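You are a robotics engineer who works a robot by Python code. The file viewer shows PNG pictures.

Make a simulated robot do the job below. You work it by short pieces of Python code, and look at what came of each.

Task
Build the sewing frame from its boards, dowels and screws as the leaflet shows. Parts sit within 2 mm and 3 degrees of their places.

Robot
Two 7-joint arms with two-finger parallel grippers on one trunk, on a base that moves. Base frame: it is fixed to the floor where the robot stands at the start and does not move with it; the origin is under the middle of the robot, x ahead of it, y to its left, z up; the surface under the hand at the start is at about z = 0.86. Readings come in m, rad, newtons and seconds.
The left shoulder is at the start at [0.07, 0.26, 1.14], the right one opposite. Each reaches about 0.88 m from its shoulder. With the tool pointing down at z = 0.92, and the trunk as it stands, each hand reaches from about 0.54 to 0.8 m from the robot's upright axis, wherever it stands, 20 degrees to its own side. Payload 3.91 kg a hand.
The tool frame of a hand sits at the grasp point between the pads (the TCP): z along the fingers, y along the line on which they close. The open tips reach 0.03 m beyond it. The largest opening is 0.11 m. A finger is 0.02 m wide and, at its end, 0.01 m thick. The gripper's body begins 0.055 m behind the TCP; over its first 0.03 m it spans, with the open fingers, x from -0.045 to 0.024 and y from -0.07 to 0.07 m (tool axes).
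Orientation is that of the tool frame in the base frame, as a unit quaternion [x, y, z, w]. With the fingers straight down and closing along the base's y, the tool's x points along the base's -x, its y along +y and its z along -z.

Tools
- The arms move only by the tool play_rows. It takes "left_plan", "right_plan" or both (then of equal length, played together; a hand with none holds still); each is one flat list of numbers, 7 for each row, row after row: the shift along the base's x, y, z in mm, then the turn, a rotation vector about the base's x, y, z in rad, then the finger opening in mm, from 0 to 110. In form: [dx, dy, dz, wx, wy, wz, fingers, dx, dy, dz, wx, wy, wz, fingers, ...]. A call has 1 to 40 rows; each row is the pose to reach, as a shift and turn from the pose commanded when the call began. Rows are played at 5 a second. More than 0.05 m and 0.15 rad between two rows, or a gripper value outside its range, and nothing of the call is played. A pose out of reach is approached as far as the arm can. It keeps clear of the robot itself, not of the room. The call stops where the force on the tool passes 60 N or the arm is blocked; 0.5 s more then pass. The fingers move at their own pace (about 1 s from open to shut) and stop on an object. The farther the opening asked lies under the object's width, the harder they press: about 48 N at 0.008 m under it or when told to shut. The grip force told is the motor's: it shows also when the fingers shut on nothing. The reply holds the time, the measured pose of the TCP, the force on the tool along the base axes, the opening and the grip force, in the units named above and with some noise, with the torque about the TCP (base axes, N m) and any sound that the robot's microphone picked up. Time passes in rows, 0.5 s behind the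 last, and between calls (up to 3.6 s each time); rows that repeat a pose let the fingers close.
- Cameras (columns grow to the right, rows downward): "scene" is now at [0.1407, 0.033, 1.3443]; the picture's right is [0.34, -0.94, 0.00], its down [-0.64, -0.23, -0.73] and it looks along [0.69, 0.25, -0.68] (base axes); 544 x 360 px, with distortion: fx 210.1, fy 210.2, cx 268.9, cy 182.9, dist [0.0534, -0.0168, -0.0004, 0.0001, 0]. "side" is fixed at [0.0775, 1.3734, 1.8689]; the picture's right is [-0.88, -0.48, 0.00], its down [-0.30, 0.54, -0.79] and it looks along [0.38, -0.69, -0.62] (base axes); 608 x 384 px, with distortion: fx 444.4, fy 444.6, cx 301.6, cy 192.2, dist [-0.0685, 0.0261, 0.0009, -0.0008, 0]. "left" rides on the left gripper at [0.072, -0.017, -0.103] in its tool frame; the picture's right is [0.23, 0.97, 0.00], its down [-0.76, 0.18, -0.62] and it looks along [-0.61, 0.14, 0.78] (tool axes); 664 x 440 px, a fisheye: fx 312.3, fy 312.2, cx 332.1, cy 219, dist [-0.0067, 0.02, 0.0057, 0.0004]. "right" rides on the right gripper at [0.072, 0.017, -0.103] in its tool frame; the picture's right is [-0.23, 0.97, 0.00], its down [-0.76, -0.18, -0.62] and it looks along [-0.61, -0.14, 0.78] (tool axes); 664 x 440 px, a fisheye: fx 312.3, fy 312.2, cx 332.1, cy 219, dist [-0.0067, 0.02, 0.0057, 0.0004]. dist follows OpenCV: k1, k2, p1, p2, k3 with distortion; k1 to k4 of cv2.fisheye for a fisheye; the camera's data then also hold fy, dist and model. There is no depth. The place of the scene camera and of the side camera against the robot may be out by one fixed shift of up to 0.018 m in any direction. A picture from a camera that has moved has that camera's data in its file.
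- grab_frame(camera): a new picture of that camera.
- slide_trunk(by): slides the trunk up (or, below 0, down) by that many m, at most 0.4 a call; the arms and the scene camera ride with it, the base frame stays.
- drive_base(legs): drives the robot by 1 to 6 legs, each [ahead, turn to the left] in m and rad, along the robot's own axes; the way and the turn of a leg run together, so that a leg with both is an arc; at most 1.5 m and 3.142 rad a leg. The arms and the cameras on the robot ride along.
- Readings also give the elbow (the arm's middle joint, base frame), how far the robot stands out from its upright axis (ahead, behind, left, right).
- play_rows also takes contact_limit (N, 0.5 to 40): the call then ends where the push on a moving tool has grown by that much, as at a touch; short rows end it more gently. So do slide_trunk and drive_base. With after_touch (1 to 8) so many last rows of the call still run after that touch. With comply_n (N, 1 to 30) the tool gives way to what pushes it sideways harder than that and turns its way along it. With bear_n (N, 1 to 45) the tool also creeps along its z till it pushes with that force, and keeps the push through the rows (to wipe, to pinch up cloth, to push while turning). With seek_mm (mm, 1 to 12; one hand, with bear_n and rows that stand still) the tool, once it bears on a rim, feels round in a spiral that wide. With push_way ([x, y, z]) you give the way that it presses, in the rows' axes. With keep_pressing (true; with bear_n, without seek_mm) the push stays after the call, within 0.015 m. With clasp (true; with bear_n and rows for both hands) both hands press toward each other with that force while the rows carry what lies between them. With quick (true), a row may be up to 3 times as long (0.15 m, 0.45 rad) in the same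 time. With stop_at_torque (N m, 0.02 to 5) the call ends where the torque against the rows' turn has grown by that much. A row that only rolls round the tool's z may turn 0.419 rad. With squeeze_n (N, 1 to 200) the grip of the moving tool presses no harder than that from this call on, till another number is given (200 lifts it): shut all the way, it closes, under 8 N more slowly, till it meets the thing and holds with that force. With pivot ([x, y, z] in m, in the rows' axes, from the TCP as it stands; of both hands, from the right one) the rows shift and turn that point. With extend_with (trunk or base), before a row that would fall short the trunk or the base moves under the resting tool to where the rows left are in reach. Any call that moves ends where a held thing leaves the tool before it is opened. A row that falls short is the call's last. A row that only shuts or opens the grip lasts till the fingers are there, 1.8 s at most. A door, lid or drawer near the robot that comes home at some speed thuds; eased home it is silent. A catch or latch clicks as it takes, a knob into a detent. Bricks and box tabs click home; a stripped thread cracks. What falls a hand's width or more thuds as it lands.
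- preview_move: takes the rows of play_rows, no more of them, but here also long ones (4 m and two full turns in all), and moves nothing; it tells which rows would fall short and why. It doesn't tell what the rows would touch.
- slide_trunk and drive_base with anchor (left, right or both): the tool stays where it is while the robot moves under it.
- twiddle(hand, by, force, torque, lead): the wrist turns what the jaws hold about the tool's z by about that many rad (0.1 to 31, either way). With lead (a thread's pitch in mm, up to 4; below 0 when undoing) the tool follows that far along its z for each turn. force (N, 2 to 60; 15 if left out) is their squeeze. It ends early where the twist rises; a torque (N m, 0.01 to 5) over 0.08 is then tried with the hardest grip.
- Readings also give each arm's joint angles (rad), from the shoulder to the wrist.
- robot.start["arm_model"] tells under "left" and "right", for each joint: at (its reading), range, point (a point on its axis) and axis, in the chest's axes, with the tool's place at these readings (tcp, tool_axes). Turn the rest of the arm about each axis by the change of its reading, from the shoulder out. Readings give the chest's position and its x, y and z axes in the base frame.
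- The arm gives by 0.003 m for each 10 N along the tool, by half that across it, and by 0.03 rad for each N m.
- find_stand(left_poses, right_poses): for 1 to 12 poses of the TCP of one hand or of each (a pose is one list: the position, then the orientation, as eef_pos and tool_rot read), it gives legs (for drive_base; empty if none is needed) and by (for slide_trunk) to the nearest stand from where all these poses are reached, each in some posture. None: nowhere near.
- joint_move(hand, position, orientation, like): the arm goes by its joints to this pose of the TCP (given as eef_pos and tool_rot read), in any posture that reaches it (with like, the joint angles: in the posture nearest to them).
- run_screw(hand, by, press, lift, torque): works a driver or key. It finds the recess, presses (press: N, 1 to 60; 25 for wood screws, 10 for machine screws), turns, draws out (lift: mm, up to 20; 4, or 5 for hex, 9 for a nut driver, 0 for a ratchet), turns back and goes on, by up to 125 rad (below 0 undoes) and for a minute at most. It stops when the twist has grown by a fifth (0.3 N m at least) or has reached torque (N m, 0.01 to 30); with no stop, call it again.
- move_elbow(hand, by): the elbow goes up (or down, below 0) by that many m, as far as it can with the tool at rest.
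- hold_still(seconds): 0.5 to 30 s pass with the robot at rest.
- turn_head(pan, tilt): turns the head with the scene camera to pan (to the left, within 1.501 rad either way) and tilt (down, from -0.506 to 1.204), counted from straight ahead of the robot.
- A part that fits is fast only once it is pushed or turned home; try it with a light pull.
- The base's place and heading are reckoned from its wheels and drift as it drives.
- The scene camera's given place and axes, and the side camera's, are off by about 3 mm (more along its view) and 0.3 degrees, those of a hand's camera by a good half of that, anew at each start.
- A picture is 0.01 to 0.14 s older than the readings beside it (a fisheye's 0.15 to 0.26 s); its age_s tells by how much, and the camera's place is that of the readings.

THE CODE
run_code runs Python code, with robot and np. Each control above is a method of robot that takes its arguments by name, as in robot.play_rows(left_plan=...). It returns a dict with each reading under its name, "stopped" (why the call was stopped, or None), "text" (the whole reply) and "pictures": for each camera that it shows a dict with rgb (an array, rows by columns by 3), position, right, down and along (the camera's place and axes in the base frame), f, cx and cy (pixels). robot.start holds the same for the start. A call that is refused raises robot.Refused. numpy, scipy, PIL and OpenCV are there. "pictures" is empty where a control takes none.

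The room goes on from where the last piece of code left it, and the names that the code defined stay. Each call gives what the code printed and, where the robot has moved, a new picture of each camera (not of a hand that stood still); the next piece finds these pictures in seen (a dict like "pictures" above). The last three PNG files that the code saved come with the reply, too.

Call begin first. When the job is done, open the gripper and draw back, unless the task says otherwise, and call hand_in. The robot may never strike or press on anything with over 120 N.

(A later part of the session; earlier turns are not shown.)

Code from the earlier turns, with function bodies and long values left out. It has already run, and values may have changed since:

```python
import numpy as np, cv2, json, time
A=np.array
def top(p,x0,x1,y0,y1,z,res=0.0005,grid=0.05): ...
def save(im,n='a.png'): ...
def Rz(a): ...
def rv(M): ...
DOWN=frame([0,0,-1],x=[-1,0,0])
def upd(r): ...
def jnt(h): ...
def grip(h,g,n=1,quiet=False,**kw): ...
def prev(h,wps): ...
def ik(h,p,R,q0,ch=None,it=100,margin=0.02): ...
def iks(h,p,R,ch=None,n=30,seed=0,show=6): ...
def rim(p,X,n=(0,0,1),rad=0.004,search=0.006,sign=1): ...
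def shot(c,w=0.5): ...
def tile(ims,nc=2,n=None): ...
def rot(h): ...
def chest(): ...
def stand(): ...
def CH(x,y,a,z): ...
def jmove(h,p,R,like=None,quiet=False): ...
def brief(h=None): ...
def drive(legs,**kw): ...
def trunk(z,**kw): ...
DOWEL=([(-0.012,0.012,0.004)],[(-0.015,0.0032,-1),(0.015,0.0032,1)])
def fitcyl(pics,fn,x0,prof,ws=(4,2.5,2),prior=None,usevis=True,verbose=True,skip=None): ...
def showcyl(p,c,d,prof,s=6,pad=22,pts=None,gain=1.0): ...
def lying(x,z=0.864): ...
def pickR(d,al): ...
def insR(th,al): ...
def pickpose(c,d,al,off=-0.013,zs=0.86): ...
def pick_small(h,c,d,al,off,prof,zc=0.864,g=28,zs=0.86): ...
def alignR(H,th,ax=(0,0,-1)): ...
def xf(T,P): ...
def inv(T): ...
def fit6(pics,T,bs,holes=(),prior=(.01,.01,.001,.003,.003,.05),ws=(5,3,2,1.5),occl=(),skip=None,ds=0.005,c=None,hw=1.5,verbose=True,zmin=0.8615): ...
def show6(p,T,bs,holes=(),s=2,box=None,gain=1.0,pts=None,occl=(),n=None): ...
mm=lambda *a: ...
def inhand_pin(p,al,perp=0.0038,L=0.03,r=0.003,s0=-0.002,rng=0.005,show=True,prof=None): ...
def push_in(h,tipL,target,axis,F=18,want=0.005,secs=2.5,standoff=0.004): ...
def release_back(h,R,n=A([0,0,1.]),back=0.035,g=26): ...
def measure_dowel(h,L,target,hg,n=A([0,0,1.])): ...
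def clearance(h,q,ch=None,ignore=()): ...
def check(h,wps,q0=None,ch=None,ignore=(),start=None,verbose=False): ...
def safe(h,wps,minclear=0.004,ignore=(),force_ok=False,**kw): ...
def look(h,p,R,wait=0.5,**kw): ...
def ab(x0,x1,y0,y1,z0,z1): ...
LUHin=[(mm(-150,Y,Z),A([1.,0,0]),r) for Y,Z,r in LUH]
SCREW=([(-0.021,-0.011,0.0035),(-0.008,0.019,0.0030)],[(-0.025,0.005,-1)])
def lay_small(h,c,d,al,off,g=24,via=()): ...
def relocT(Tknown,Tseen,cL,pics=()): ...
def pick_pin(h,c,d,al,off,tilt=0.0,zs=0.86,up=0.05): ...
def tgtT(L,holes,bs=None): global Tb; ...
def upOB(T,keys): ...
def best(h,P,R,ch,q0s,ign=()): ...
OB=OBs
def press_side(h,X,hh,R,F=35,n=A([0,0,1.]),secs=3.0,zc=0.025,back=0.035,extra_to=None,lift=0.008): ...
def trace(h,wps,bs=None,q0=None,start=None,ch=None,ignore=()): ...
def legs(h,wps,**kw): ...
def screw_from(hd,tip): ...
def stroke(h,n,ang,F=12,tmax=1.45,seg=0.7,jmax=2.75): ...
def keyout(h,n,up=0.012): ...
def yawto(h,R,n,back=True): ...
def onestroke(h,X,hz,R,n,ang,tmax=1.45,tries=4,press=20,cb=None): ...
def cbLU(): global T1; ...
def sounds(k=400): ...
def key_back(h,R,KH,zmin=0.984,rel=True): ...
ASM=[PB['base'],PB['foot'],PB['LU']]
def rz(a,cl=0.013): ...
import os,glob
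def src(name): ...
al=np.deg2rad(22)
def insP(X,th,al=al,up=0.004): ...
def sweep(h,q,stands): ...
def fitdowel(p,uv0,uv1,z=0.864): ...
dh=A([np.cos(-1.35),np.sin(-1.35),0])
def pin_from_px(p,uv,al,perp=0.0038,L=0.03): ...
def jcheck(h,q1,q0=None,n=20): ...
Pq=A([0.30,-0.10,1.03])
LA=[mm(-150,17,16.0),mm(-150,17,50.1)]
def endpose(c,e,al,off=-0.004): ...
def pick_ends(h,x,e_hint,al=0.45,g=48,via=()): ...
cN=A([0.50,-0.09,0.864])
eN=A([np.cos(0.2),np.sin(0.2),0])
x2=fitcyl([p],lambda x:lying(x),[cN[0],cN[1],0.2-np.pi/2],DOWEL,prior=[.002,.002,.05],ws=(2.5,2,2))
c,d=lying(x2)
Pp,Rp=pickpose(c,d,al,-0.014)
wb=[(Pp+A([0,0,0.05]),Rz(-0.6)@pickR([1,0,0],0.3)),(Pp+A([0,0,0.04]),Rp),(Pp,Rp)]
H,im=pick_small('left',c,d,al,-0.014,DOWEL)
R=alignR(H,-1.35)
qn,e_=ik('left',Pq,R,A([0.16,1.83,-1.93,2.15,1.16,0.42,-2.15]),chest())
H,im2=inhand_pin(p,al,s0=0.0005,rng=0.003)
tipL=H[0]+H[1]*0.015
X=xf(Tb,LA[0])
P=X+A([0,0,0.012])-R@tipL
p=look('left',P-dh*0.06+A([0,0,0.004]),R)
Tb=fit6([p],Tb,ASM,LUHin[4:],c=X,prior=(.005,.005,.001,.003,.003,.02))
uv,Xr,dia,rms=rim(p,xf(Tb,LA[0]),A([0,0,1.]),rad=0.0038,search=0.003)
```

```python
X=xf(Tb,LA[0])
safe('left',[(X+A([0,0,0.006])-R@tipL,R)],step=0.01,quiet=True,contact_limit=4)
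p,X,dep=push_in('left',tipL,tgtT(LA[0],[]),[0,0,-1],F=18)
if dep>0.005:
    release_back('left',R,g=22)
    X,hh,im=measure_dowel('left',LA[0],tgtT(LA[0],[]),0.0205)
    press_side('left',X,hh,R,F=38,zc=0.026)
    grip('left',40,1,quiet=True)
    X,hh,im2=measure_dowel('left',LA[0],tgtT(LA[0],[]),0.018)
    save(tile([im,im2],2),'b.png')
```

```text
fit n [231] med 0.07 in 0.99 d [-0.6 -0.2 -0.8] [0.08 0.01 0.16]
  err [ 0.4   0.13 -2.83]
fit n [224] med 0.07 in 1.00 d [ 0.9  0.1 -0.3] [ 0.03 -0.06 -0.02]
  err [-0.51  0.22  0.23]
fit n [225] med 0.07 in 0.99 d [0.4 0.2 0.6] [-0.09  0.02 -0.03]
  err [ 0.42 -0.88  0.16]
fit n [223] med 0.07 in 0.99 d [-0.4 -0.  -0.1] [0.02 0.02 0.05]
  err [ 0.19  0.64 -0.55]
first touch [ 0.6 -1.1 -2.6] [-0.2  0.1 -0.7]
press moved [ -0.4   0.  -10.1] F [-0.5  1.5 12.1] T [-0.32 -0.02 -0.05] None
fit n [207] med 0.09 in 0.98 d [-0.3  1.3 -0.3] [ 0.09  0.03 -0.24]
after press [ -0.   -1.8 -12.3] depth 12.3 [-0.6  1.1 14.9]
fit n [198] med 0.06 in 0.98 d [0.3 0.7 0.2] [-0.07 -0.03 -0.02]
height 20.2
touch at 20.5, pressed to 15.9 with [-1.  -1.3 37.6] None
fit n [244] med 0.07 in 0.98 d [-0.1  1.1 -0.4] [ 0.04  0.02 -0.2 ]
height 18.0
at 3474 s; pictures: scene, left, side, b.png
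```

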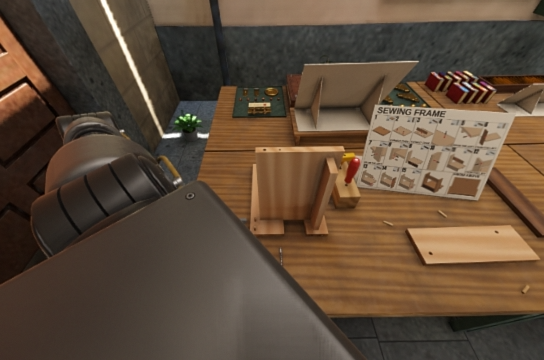

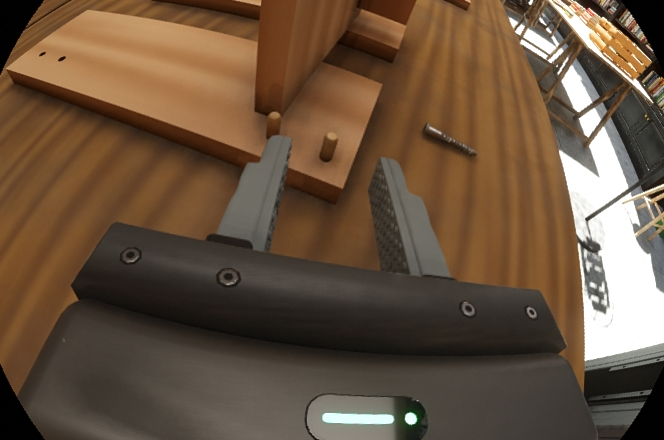

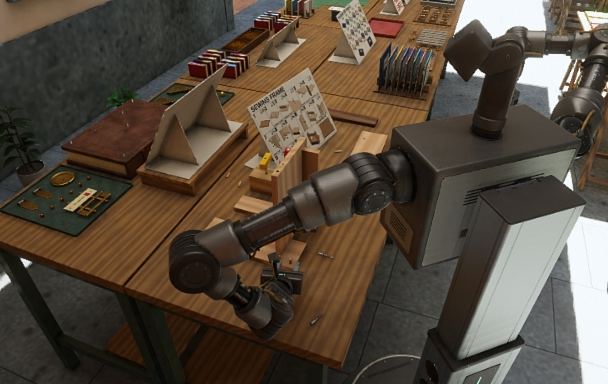

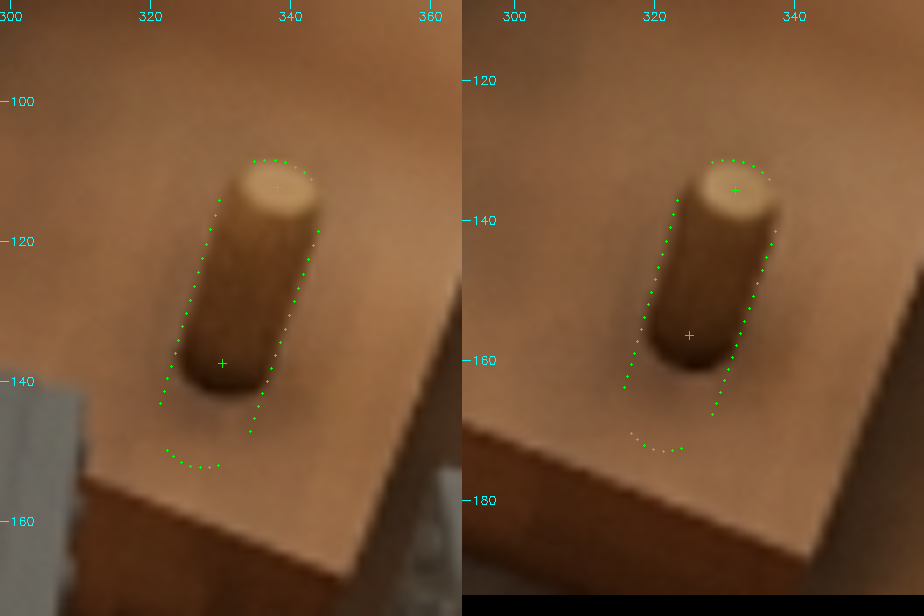

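```python
safe('left',[(Pq,R)],quiet=True)
Rv=insR(-1.3,0.75); Pv=A([0.52,-0.22,1.02])
w=[(A([0.42,-0.12,1.03]),Rv),(Pv,Rv)]
trace('left',w); print(prev('left',w))
for k in ('leaflet','stand','block','red','key'):
    for b in OB[k]: print(k,np.round(b[0],3),np.round(b[2],3),np.round(rv(b[1]),2))
```

```text
[ 0.42 -0.12  1.03] [ 0.04  1.98 -1.3   2.    0.51  0.24 -1.79] e0.000 m0.39 elb1.39 0.153 body table | self 9.000 
[ 0.52 -0.22  1.02] [-0.04  1.71 -0.62  1.72 -0.1   0.26 -1.75] e0.000 m0.55 elb1.35 0.143 body base | self 9.000 
every row is in reach
leaflet [ 0.47  -0.857  1.   ] [0.225 0.165 0.01 ] [ 0.74 -0.9  -1.59]
leaflet [ 0.535 -0.875  0.905] [0.085 0.225 0.045] [0. 0. 0.]
stand [ 0.845 -0.735  1.03 ] [0.155 0.315 0.17 ] [0. 0. 0.]
block [ 0.42  -0.566  0.895] [0.096 0.036 0.035] [0. 0. 0.]
red [ 0.372 -0.562  0.995] [0.018 0.018 0.065] [0. 0. 0.]
key [ 0.46  -0.565  0.964] [0.014 0.04  0.033] [0. 0. 0.]
at 3476 s; pictures: scene, left, side
```

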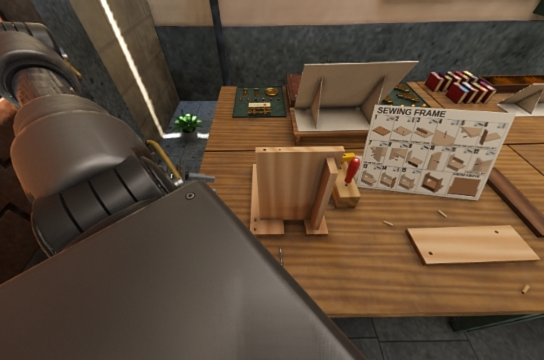

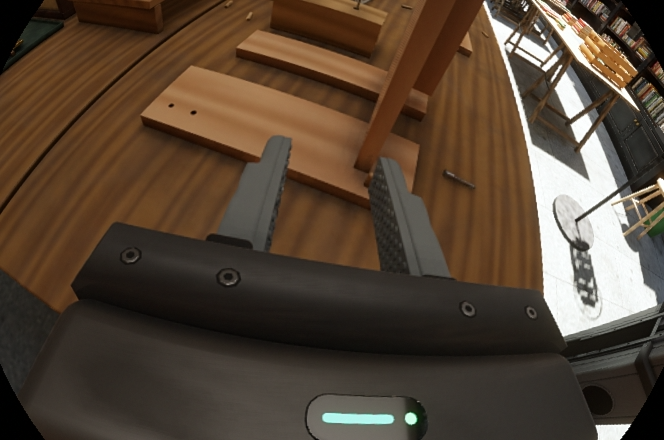

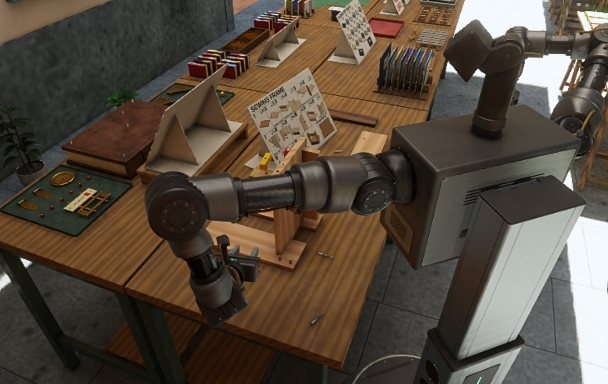

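```python
Rv=insR(-1.3,0.35)
w=[(A([0.42,-0.14,1.03]),Rv),(A([0.54,-0.30,1.0]),Rv)]
trace('left',w)
legs('left',w); p=shot('left'); pFar=p
save(top(p,0.45,0.78,-0.80,-0.40,0.864,res=0.0004),'a.png')
save(cv2.resize(p['rgb'][0:260,130:560],None,fx=3,fy=3,interpolation=cv2.INTER_CUBIC),'b.png')
```

```text
[ 0.42 -0.14  1.03] [ 0.2   1.77 -1.58  1.87  0.97  0.35 -1.82] e0.000 m0.29 elb1.36 0.147 body table | self 9.000 
[ 0.54 -0.3   1.  ] [ 0.49  1.42 -1.16  1.54  0.25  0.32 -1.82] e0.000 m0.58 elb1.24 0.099 body LU | self 9.000
at 3480 s; pictures: scene, left, side, a.png, b.png
```

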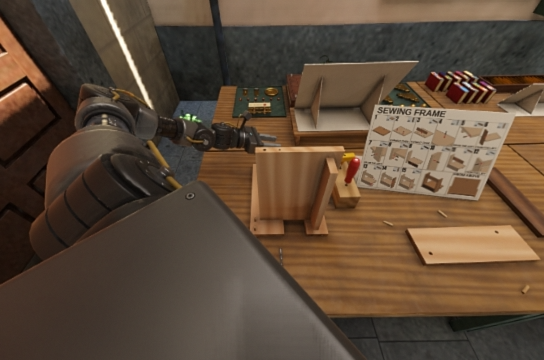

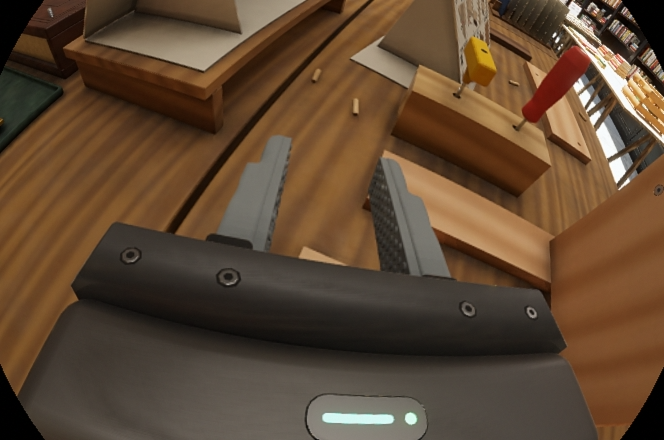

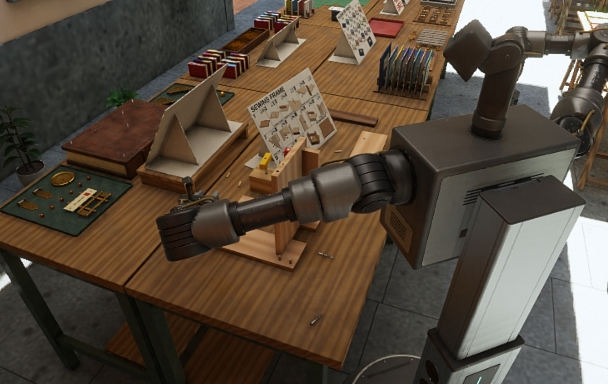

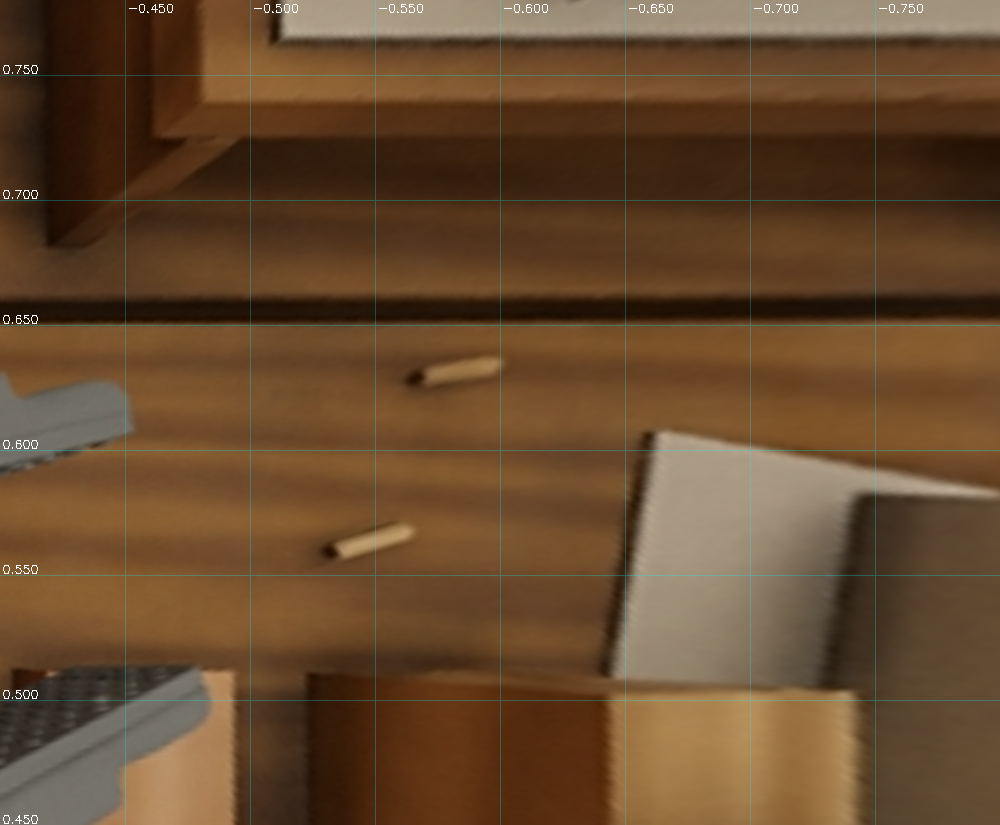

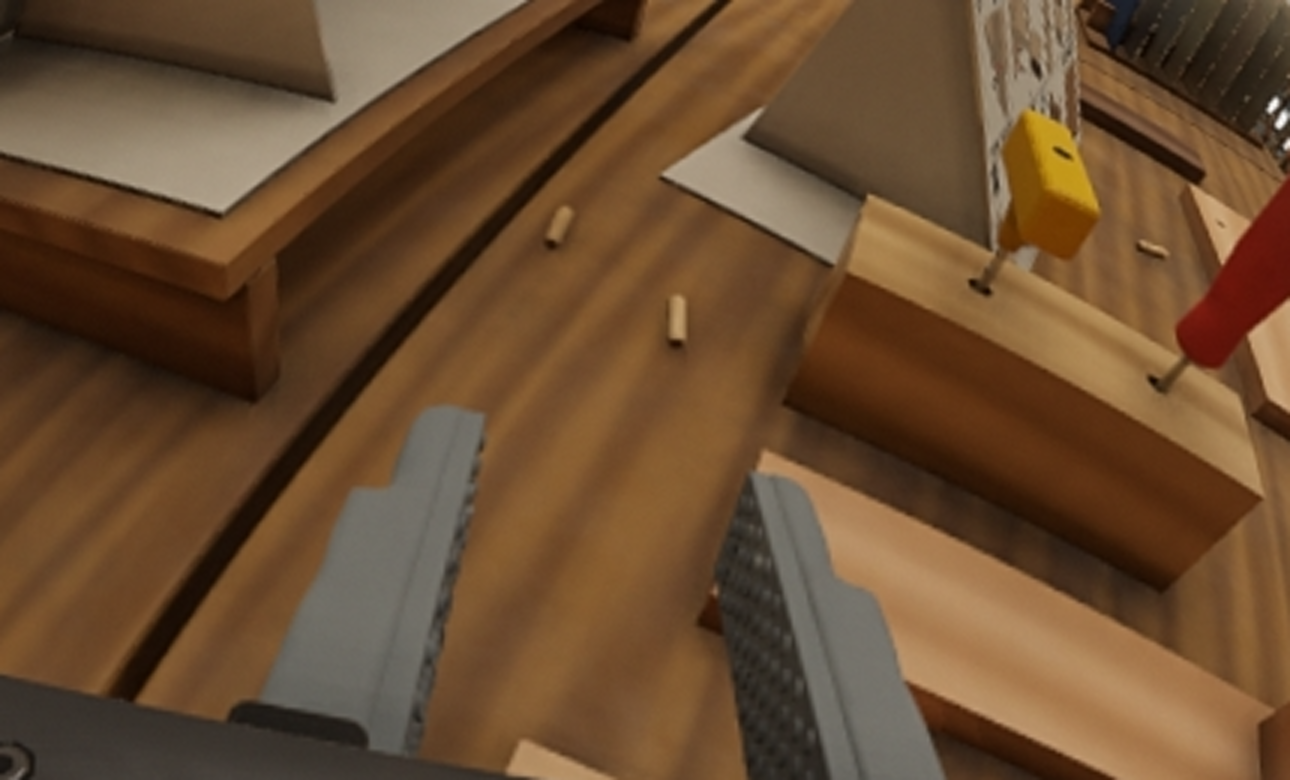

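```python
x3=fitdowel(p,(355.5,113.5),(355.5,99.5)); x4=fitdowel(p,(314.5,81),(319,70))
OB['stand']=[ab(0.68,1.0,-1.05,-0.41,0.86,0.91),ab(0.70,1.0,-1.05,-0.43,0.91,1.2)]
qr=[A([1.2,1.0,-1.5,1.3,-0.8,0.2,0.]),A([2.0,1.0,-2.0,1.3,-0.8,0.2,-1.]),A([2.0,1.0,-2.0,1.3,-0.8,0.2,1.5]),A(jnt('right'))]
for (y,a) in [(-0.30,0.5),(-0.36,0.7),(-0.42,0.9),(-0.36,0.9)]:
    ch=CH(-0.215,y,a,1.33); print(y,a)
    for x in (x3,x4):
        c,d=lying(x); P,R=pickpose(c,d,0.25,-0.004); print('  pick',best('right',P,R,ch,qr,('table',)))
    for c in ([0.29,-0.77,0.864],[0.29,-0.83,0.864]):
        P,R=pickpose(A(c),A([1.,0,0]),0.25,-0.004); print('  lay ',best('right',P,R,ch,qr,('table',)))
```

```text
n [46] med 0.51 in 0.61
dowel [ 0.5629 -0.5467 -1.3553]
n [46] med 0.54 in 0.76
dowel [ 0.6314 -0.5808 -1.3483]
-0.3 0.5
  pick [ 1.04  0.67 -0.7   0.45 -1.3  -0.87  2.91] e0.000 m0.09 elb 1.19 cl -0.005 upper base
  pick [ 1.21  0.45 -2.55  0.05 -0.89  0.79 -2.71] e0.037 m0.02 elb 1.18 cl -0.059 upper base
  lay  [ 0.58  1.75 -1.66  1.87 -0.27 -0.24  2.08] e0.000 m0.65 elb 1.36 cl 0.064 body RU
  lay  [ 0.57  1.77 -1.75  1.71 -0.17 -0.07  2.01] e0.000 m0.80 elb 1.36 cl 0.063 body RU
-0.36 0.7
  pick [ 1.57  0.86 -2.54  1.09 -0.86  0.23 -2.3 ] e0.000 m0.03 elb 1.30 cl 0.011 body block
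  pick [ 1.28  0.68 -2.55  0.33 -0.86  0.68 -2.58] e0.000 m0.02 elb 1.22 cl -0.019 upper base
  lay  [ 0.46  1.81 -1.89  1.99  0.06 -0.35  2.17] e0.000 m0.52 elb 1.38 cl 0.064 body RU
  lay  [ 0.47  1.83 -2.03  1.84  0.18 -0.18  2.13] e0.000 m0.53 elb 1.39 cl 0.064 body RU
-0.42 0.9
  pick [ 1.61  1.09 -2.52  1.23 -0.9   0.13 -2.23] e0.000 m0.05 elb 1.31 cl 0.011 body block
  pick [ 0.81  0.98 -0.36  0.37 -1.24 -0.87  2.82] e0.000 m0.18 elb 1.20 cl -0.004 body stand
  lay  [ 0.35  1.78 -2.15  2.07  0.44 -0.44  2.21] e0.000 m0.41 elb 1.37 cl 0.064 body RU
  lay  [ 0.44  1.77 -2.38  1.91  0.56 -0.29  2.22] e0.000 m0.18 elb 1.37 cl 0.064 body RU
-0.36 0.9
  pick [ 1.61  1.22 -2.5   1.23 -0.89  0.1  -2.35] e0.000 m0.06 elb 1.31 cl 0.011 body block
  pick [ 0.83  1.05 -0.55  0.29 -1.22 -0.65  2.77] e0.000 m0.23 elb 1.21 cl -0.004 body stand
  lay  [ 0.44  1.77 -2.38  1.91  0.56 -0.29  2.22] e0.000 m0.18 elb 1.37 cl 0.064 body RU
  lay  [ 1.58  2.49 -2.31  1.74 -0.6  -0.14  1.64] e0.000 m0.08 elb 1.31 cl 0.064 body RU
at 3480 s; pictures: none, as the robot has not moved
```

```python
OB['stand']=[ab(0.68,1.0,-1.05,-0.41,0.86,0.92),ab(0.73,1.0,-1.05,-0.43,0.92,1.0),ab(0.78,1.0,-1.05,-0.43,1.0,1.2)]
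s0=stand(); c0=A([s0[0],s0[1],0])
Pw=A([0.25,-0.05,1.08]); Rw=Rz(-0.6)@DOWN
Ppre=c0+Rz(s0[2])@(Pw-c0); Rpre=Rz(s0[2])@Rw; print(Ppre)
w=[(A([0.42,-0.12,1.08]),insR(-1.3,0.9)),(A([0.40,-0.05,1.1]),Rz(-1.3-np.pi)@DOWN)]
q=trace('left',w)
# keep the arm as it is during the turn: it swings away from the work
print(sweep('left',q,[(s0[0],s0[1],a,s0[3]) for a in np.linspace(s0[2],0,10)]))
print(sweep('right',A(jnt('right')),[(s0[0],s0[1],a,s0[3]) for a in np.linspace(s0[2],0.03,10)]))
```

```text
[ 0.2328 -0.4856  1.08  ]
[ 0.42 -0.12  1.08] [ 0.37  2.1  -1.23  2.09  0.01  0.25 -1.74] e0.000 m0.43 elb1.27 0.109 body LU | self 9.000 
[ 0.4  -0.05  1.1 ] [-0.07  2.32 -0.79  2.11 -0.5   0.29 -1.59] e0.000 m0.25 elb1.49 0.152 body base | self 9.000 
(0.174, 'body', 'base', array([-0.23, -0.25, -0.87,  1.31]))
(0.113, 'body', 'base', array([-0.23, -0.25,  0.03,  1.31]))
at 3480 s; pictures: none, as the robot has not moved
```

```python
legs('left',w)
s0=stand(); drive([[0,-s0[2]],[-0.15,0]]); upd(robot.turn_head(pan=0.0,tilt=0.85)); trunk(1.33)
brief('left'); brief('right')
w=[(A([0.10,0.15,1.08]),Rz(-2.6)@DOWN),(A([0.10,-0.03,1.0]),Rz(-1.6)@pickR([1,0,0],0.25))]
q=trace('left',w); print(prev('left',w))
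```

```text
stand [-0.3773 -0.2513  0.0216  1.3105] None
stand [-0.3776 -0.2526  0.0216  1.3282] None
left p [-0.135   0.3629  1.1218] z [ 0.  0. -1.] x [ 0.915 -0.404  0.   ] gap 0.0399 0.0 F [-1.  -0.6 -0.2] T [-0.01  0.    0.01] j [-0.02  2.3  -0.78  2.11 -0.57  0.3  -1.61]
right p [ 0.0748 -0.6535  1.1671] z [-0.    -0.006 -1.   ] x [ 1.     0.017 -0.   ] gap 0.0361 0.1 F [ 1.3 -0.  -0.8] T [-0.03  0.04 -0.01] j [ 2.28  0.98 -2.21  2.04 -1.38  0.32 -0.6 ]
[0.1  0.15 1.08] [-0.85  2.56  0.27  1.94 -0.61  0.29  0.05] e0.000 m0.01 elb1.52 0.285 body table | self 9.000 
[ 0.1  -0.03  1.  ] [-1.14  2.56  0.61  2.03 -0.51  0.11  1.26] e0.035 m0.01 elb1.44 0.209 body table | self 9.000 
left hand would fall short: row 2 (row 2: joint 1, 2 at its end (1 is at the shoulder); short by 0.054 m and 0.262 rad; another posture of the arm reaches the last pose; with extend_with the robot looks for a place from which the rows are in reach)
at 3491 s; pictures: scene, right, left, side
```

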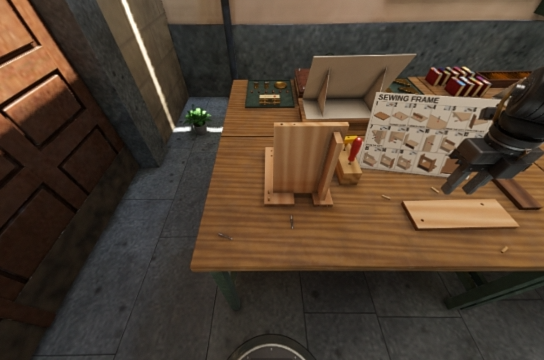

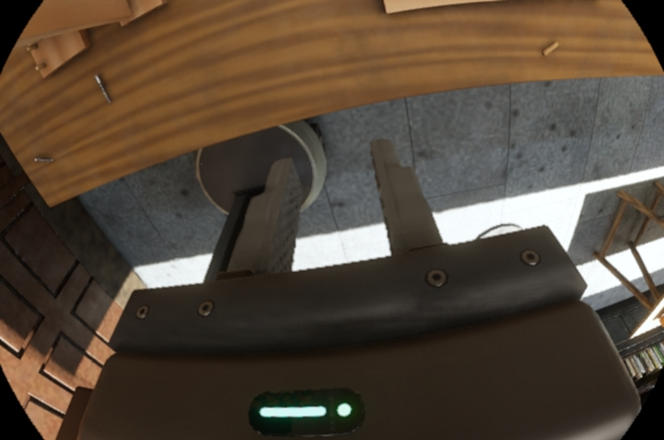

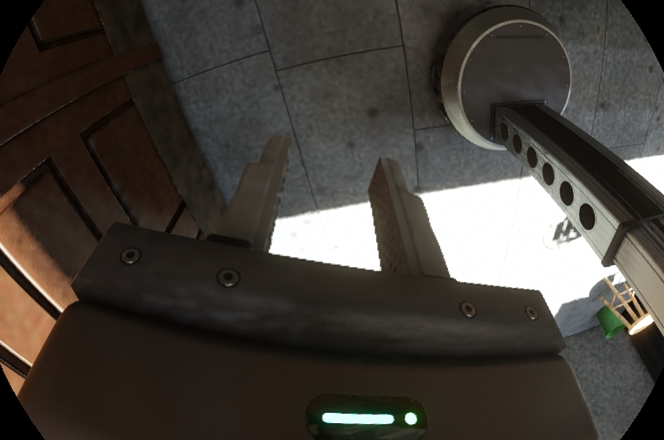

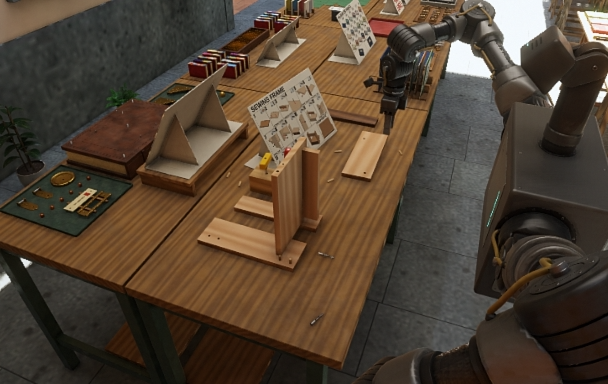

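```python
P1=A([0.0,0.25,1.12]); R1=Rz(-2.0)@DOWN
qn,e_=ik('left',P1,R1,A([1.6,1.3,-1.8,1.9,-1.1,0,0.4]),chest()); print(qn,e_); jcheck('left',qn)
jmove('left',P1,R1,like=qn)
Rv=Rz(-1.6)@pickR([1,0,0],0.25)
p=look('left',A([0.11,-0.06,0.97]),Rv); brief('left')
src('pick_pin'); src('screw_from'); src('hold_screw'); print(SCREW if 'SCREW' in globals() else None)
Ts=fit6([p],Tb,ASM,LUHin[4:],c=xf(Tb,mm(-150,28,50)),prior=(.02,.02,.001,.002,.002,.05),ws=(10,6,4,2,1.5))
save(tile([show6(p,Ts,ASM,LUHin,s=1,box=(0,0,664,440)),top(p,0.04,0.16,-0.16,-0.04,0.865,res=0.00025,grid=0.02)],2),'a.png')
```

```text
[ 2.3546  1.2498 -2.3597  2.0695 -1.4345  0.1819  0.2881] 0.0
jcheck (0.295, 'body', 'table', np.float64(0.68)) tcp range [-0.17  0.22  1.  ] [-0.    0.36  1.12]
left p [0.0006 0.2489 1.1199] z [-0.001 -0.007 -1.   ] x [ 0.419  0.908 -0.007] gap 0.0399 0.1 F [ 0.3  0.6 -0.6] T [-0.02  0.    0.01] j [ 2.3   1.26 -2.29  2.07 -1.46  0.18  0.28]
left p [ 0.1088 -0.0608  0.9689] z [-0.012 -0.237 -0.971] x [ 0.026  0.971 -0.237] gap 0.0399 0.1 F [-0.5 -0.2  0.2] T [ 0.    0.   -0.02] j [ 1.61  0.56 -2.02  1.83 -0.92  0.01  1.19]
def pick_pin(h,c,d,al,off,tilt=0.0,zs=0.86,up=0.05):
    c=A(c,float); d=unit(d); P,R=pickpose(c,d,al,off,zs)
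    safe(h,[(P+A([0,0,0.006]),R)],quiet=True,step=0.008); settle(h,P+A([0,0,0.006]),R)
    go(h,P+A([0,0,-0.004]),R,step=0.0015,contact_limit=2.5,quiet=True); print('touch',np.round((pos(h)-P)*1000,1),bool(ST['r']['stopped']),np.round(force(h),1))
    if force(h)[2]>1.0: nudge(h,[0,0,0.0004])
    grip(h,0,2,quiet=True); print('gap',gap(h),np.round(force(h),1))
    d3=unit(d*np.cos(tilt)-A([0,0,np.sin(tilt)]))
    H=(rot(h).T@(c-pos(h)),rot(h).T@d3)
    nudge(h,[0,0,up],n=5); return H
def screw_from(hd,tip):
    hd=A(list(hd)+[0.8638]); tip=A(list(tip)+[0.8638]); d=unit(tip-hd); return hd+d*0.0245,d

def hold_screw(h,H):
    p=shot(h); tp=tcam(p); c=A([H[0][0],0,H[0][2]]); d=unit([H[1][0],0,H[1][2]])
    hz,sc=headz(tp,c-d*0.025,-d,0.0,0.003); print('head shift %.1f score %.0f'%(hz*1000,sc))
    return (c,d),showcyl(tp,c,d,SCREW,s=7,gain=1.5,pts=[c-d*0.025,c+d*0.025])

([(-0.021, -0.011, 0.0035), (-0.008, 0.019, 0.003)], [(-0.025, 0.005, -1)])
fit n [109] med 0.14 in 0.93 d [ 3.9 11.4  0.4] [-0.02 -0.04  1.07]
at 3499 s; pictures: scene, left, side, a.png
```

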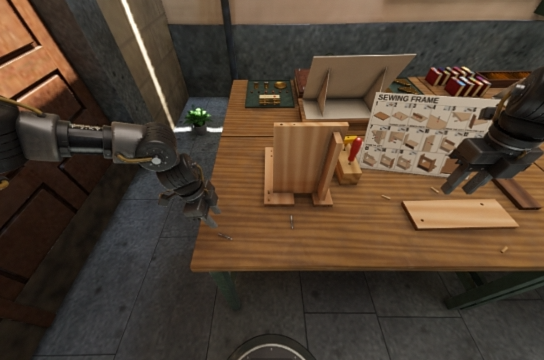

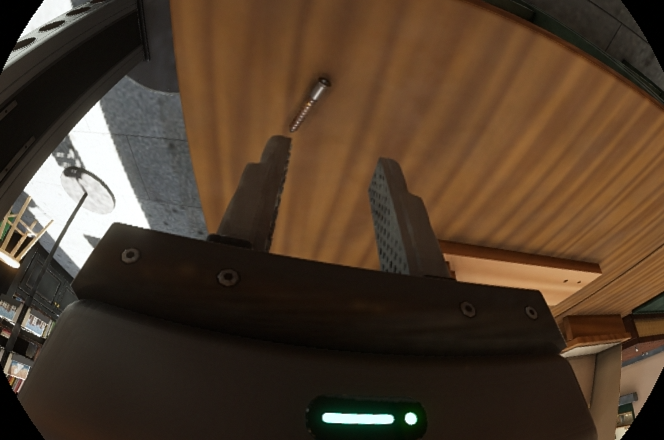

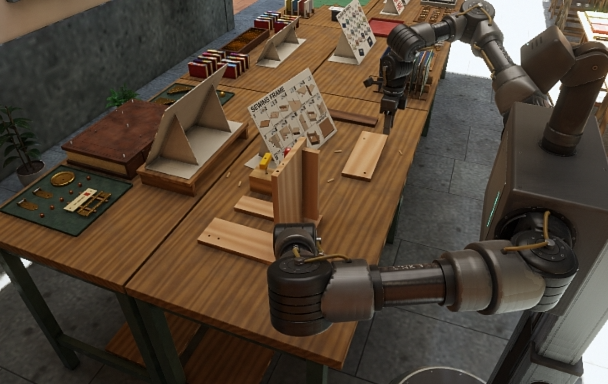

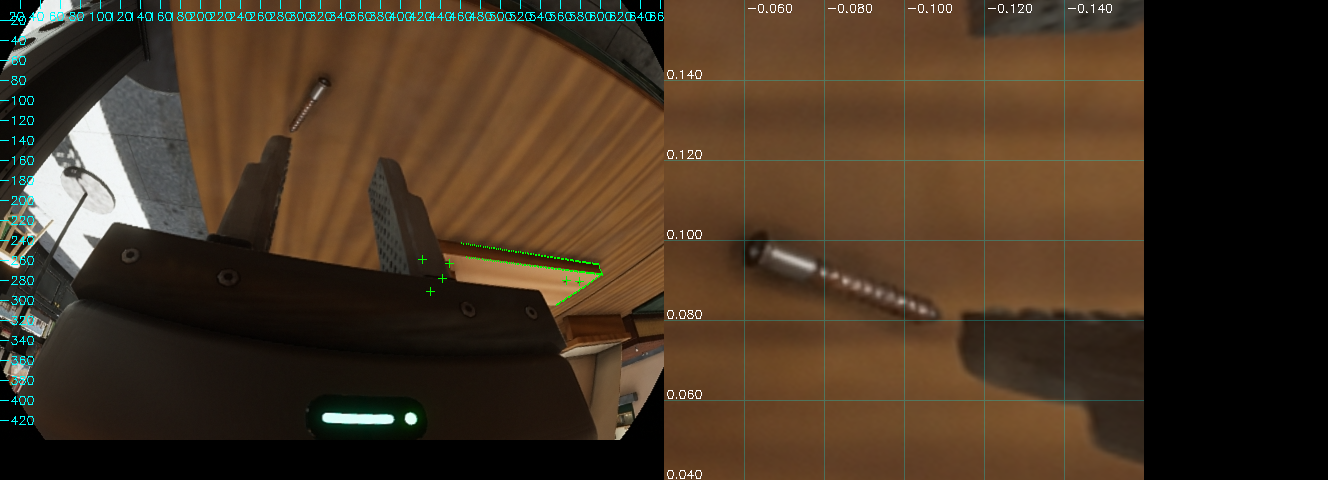

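```python
als=np.deg2rad(15)
c,d=screw_from((0.0975,-0.0625),(0.081,-0.109))
P,R=pickpose(c,d,als,-0.019)
safe('left',[(P+A([0,0,0.03]),R)],g=28,quiet=True)
H=pick_pin('left',c,d,als,-0.019,tilt=np.deg2rad(2.6))
relocT(Tb,Ts,mm(-150,28,150))
SC12=A([0.26,-0.08,0.864])
lay_small('left',SC12,A([0,-1.,0]),als,-0.019)
p=look('left',A([0.22,-0.08,1.0]),insR(-1.4,0.9) if False else rot('left'))
save(top(p,0.2,0.32,-0.14,-0.02,0.865,res=0.00025,grid=0.02),'b.png'); brief('left')
```

```text
touch [-0.8 -1.2  0.4] True [-0.4 -0.3  0.7]
gap 0.0057 [-0.   0.   0.3]
stand [-0.3813 -0.2525  0.0029  1.3293]
laid at [-0.2 -0.  -0.1] [0.8 0.1 1.6]
left p [ 0.2198 -0.0796  1.    ] z [-0.001 -0.26  -0.966] x [ 0.     0.966 -0.26 ] gap 0.0236 0.0 F [ 0.3 -0.  -0.1] T [-0.02 -0.01  0.  ] j [ 1.62  0.41 -1.96  1.36 -0.99  0.27  1.01]
at 3515 s; pictures: scene, left, side, b.png
```

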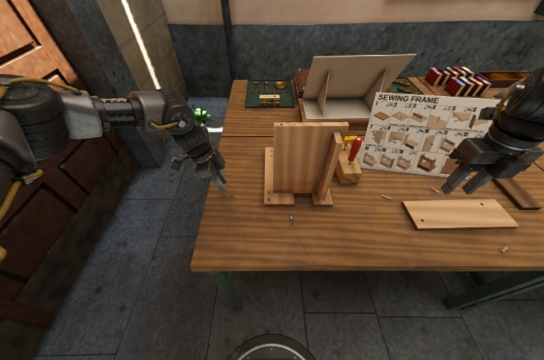

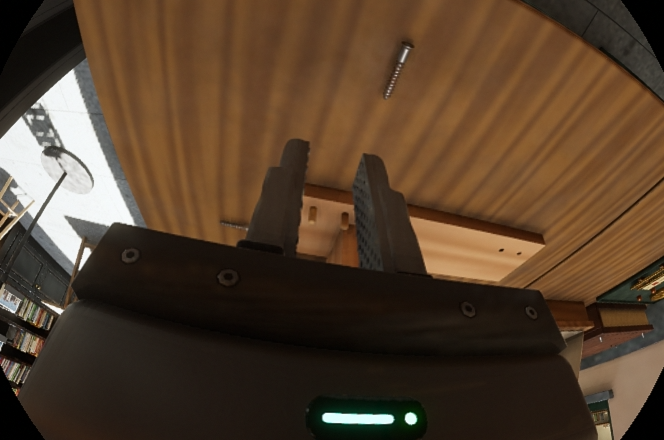

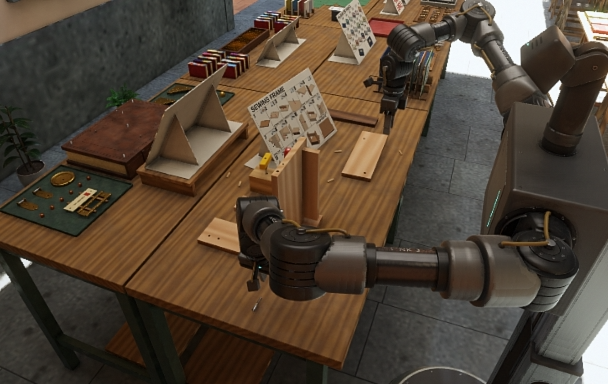

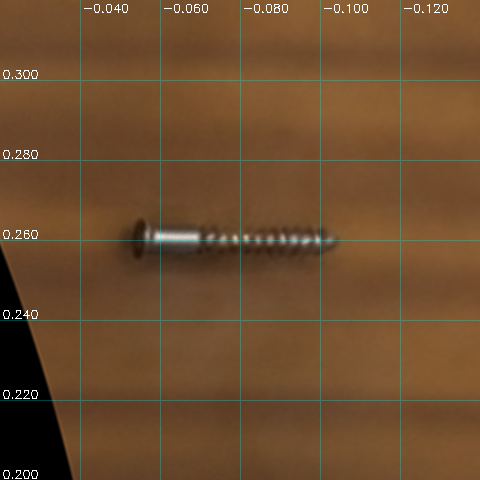

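```python
safe('left',[(A([0.05,0.15,1.12]),Rz(-1.0)@DOWN)],quiet=True)
Rv=pickR([1,0,0],als)
for via in ([np.pi-0.9,np.pi-2.0],):
    w=[(A([0.08,-0.62,1.1]),Rz(via[0])@DOWN),(A([0.09,-0.52,1.05]),Rz(via[1])@DOWN),(A([0.12,-0.33,0.96]),Rv)]
    q=trace('right',w); print(prev('right',w))
```

```text
[ 0.08 -0.62  1.1 ] [ 2.06  0.88 -2.18  2.03 -1.24  0.17  0.41] e0.000 m0.12 elb1.44 0.148 body foot | self 9.000 
[ 0.09 -0.52  1.05] [ 1.85  0.65 -2.07  2.02 -1.18  0.06  1.76] e0.000 m0.24 elb1.40 0.077 body foot | self 9.000 
[ 0.12 -0.33  0.96] [ 1.32  0.24 -1.6   1.7  -1.46 -0.5   2.99] e0.015 m0.01 elb1.24 0.051 body foot | self 9.000 
right hand would fall short: row 3 (row 3: joint 5, 7 at its end (1 is at the shoulder); short by 0.015 m and 0.087 rad; another posture of the arm reaches the last pose; with extend_with the robot looks for a place from which the rows are in reach)
at 3518 s; pictures: scene, left, side
```

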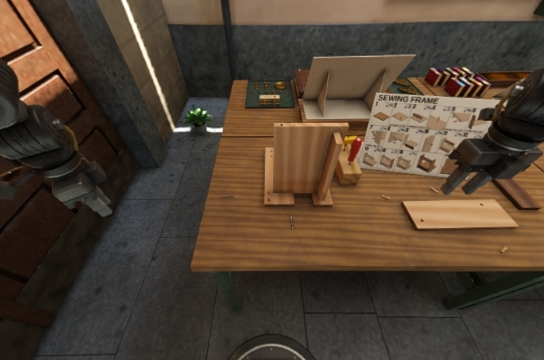

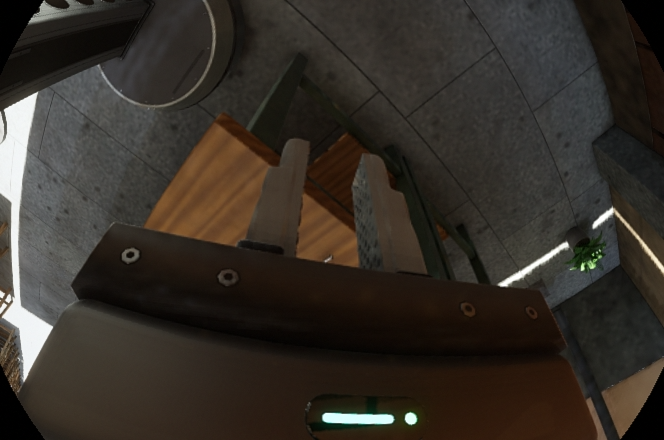

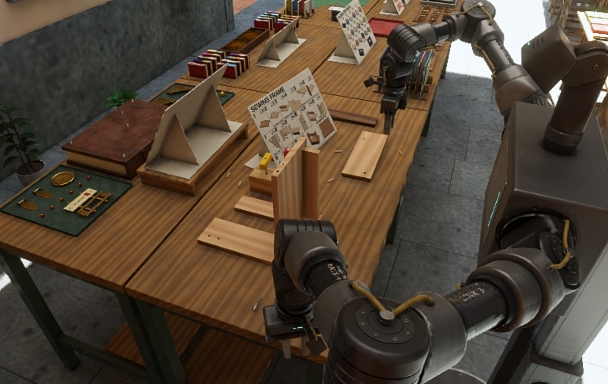

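```python
c=A([0.148,-0.3238,0.864]); P,R=pickpose(c,A([1.,0,0]),als,-0.004)
qs=iks('right',P,R,show=8,n=40)
for q in qs[:8]: print(clearance('right',q)[0])
P2,R2=pickpose(A([0.29,-0.78,0.864]),A([0,1.,0]),als,-0.004); print(best('right',P2,R2,chest(),qs[:3]+[A(jnt('right'))]))
```

```text
[ 0.34 -0.08 -0.42  1.64 -0.26 -1.75  0.68] m 0.26 elbow [-0.16 -0.47  0.98]
[ 0.34 -0.09 -0.4   1.63 -0.31 -1.75  0.71] m 0.26 elbow [-0.16 -0.47  0.98]
[ 0.4  -0.01 -0.68  1.63  0.46 -1.75  0.23] m 0.26 elbow [-0.14 -0.49  0.99]
[ 0.41  0.   -0.72  1.62  0.56 -1.76  0.17] m 0.25 elbow [-0.14 -0.49  0.99]
[ 0.42  0.   -0.75  1.61  0.63 -1.76  0.13] m 0.25 elbow [-0.14 -0.49  0.99]
[ 0.43  0.01 -0.78  1.6   0.7  -1.76  0.08] m 0.24 elbow [-0.13 -0.49  0.99]
[ 0.46  0.01 -0.83  1.58  0.84 -1.77 -0.01] m 0.23 elbow [-0.13 -0.49  1.  ]
[ 0.37 -0.22 -0.11  1.55 -1.08 -1.8   1.2 ] m 0.19 elbow [-0.15 -0.43  1.  ]
(np.float64(0.06041874011292572), 'body', 'foot')
(np.float64(0.060569660175754686), 'body', 'foot')
(np.float64(0.06041520388043034), 'body', 'foot')
(np.float64(0.06043054400492736), 'body', 'foot')
(np.float64(0.06041770398955308), 'body', 'foot')
(np.float64(0.06044371148105997), 'body', 'foot')
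(np.float64(0.06043961884212669), 'body', 'foot')
(np.float64(0.06040923108868393), 'body', 'foot')
[ 0.95  0.36  0.52  0.49 -0.   -1.57 -2.12] e0.036 m0.43 elb 1.15 cl 0.069 body RU
at 3518 s; pictures: none, as the robot has not moved
```

```python
Rd=Rz(np.pi)@DOWN
w=[(A([0.07,-0.55,1.08]),Rd),(A([0.09,-0.33,0.97]),Rd),(A([0.14,-0.324,0.93]),Rd),(A([0.14,-0.324,0.891]),Rd)]
q=trace('right',w); print(prev('right',w))
legs('right',w[:2],g=28)
p=look('right',A([0.11,-0.324,0.94]),Rd)
save(top(p,0.09,0.21,-0.38,-0.26,0.8638,res=0.00025,grid=0.02),'a.png')
```

```text
[ 0.07 -0.55  1.08] [ 1.99  0.73 -2.16  2.12 -1.15  0.12 -0.25] e0.000 m0.14 elb1.44 0.118 camera foot | self 9.000 
[ 0.09 -0.33  0.97] [ 1.67  0.13 -2.09  1.76 -1.06  0.    0.04] e0.000 m0.33 elb1.35 0.027 camera foot | self 9.000 
[ 0.14  -0.324  0.93 ] [ 1.59  0.07 -2.15  1.48 -1.    0.07 -0.14] e0.000 m0.42 elb1.32 0.021 camera base | self 9.000 
[ 0.14  -0.324  0.891] [ 1.52  0.05 -2.18  1.4  -0.96  0.05 -0.19] e0.000 m0.38 elb1.29 0.021 camera base | self 9.000 
every row is in reach
at 3524 s; pictures: scene, right, side, a.png
```

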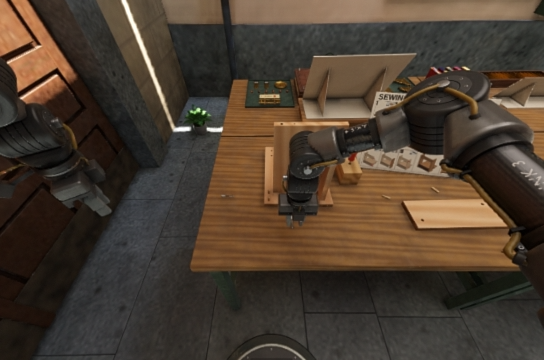

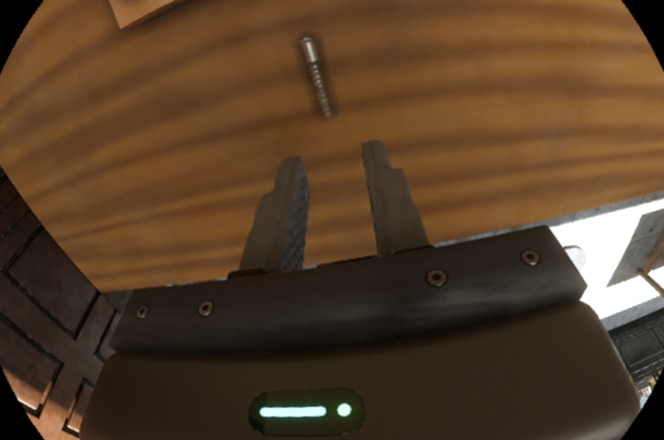

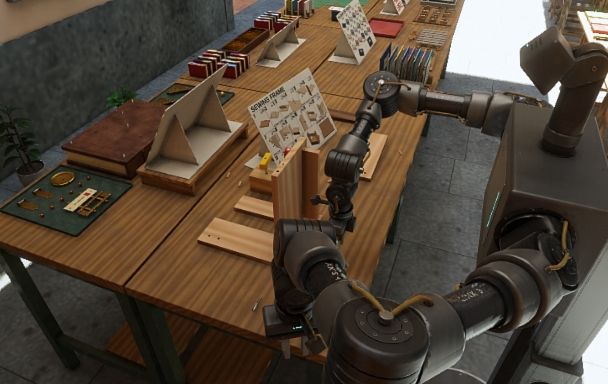

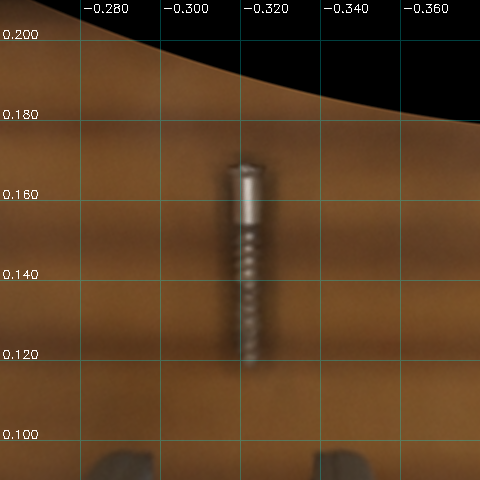

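```python
c,d=screw_from((0.1685,-0.3217),(0.119,-0.3224))
P,R=pickpose(c,d,0.0,-0.008)
safe('right',[(P+A([0,0,0.025]),R)],quiet=True,step=0.01)
H=pick_pin('right',c,d,0.0,-0.008)
legs('right',[(A([0.06,-0.34,0.97]),Rd),(A([0.04,-0.55,1.02]),Rd),(A([0.08,-0.76,1.0]),Rz(np.pi/2)@DOWN)])
drive([[0.15,0]])
SC15=A([0.29,-0.79,0.864])
lay_small('right',SC15,A([0,1.,0]),0.0,-0.008)
p=look('right',A([0.27,-0.79,1.0]),rot('right'))
save(top(p,0.2,0.38,-0.98,-0.66,0.865,res=0.0004,grid=0.02),'b.png'); brief('right')
```

```text
touch [-1.  -0.7 -1.3] True [ 0.6  0.  -0.2]
gap 0.0054 [0.4 0.2 1.5]
stand [-0.2317 -0.2509  0.0005  1.3321] None
laid at [ 2.1  0.9 -0.3] [0.3 0.1 0.2]
right p [ 0.2709 -0.7905  0.9975] z [ 0.003 -0.003 -1.   ] x [-0.    -1.     0.003] gap 0.0241 0.0 F [ 0.2 -0.1 -0.1] T [ 0.01  0.04 -0.01] j [ 1.71  1.04 -2.08  1.43 -1.19  0.12  0.39]
at 3546 s; pictures: scene, right, left, side, b.png
```

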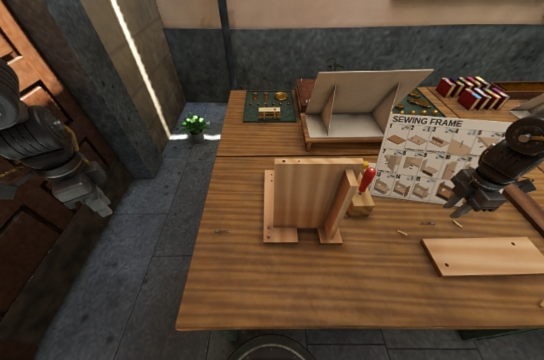

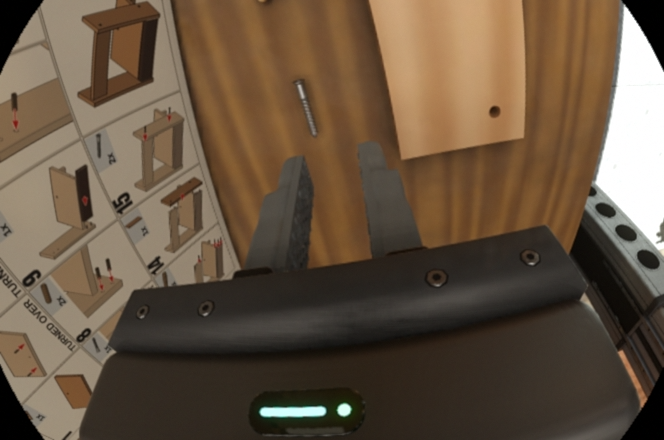

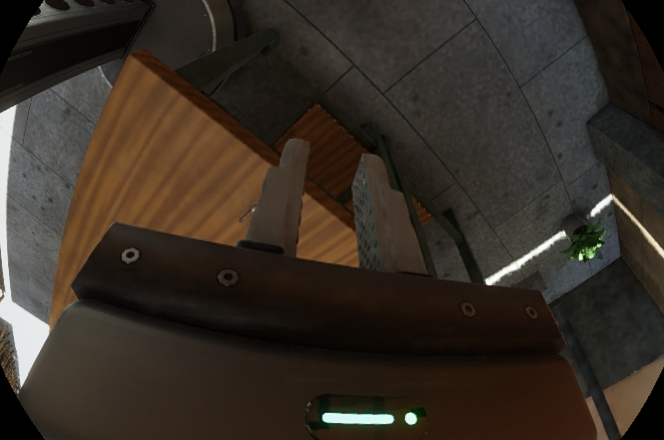

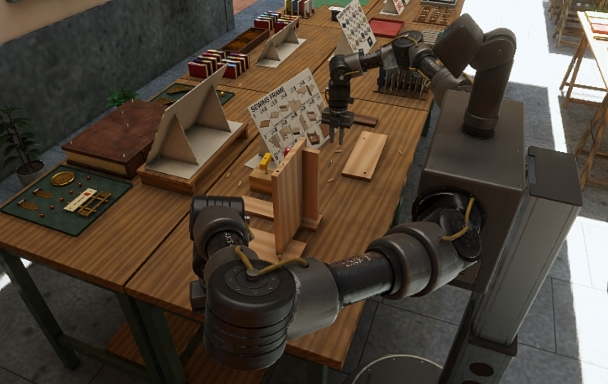

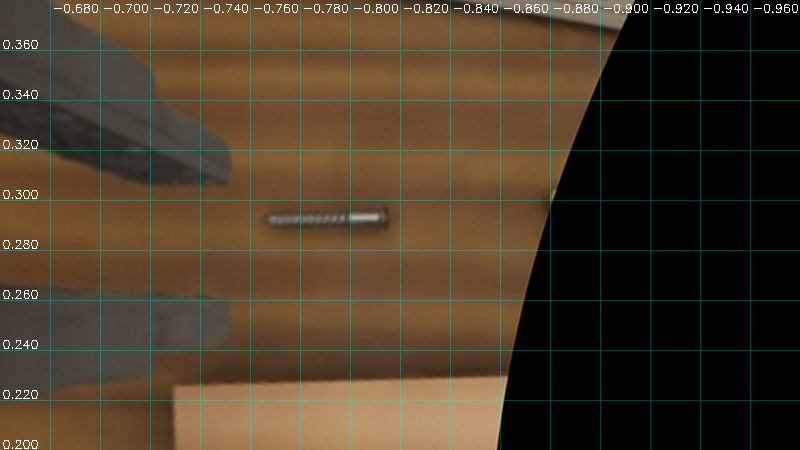

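```python
print(glob.glob('*.png'))
Rv=insR(0.0,0.05)
w=[(A([0.24,-0.80,1.02]),Rz(2.4)@DOWN),(A([0.26,-0.80,1.0]),insR(0,0.9)),(A([0.29,-0.80,0.94]),insR(0,0.2))]
q=trace('right',w); print(prev('right',w))
```

```text
['a.png', 'c.png', 'b.png']
[ 0.24 -0.8   1.02] [ 1.85  1.13 -2.19  1.56 -1.21  0.12 -0.41] e0.000 m0.26 elb1.35 0.138 body leaflet | self 9.000 
[ 0.26 -0.8   1.  ] [ 1.74  1.47 -2.25  1.88 -0.42 -0.34 -1.36] e0.000 m0.31 elb1.32 0.137 body RU | self 9.000 
[ 0.29 -0.8   0.94] [ 1.02  1.14 -2.39  1.47  1.17 -0.37 -1.63] e0.000 m0.15 elb1.22 0.026 forearm RU | self 9.000 
every row is in reach
at 3546 s; pictures: scene, side
```

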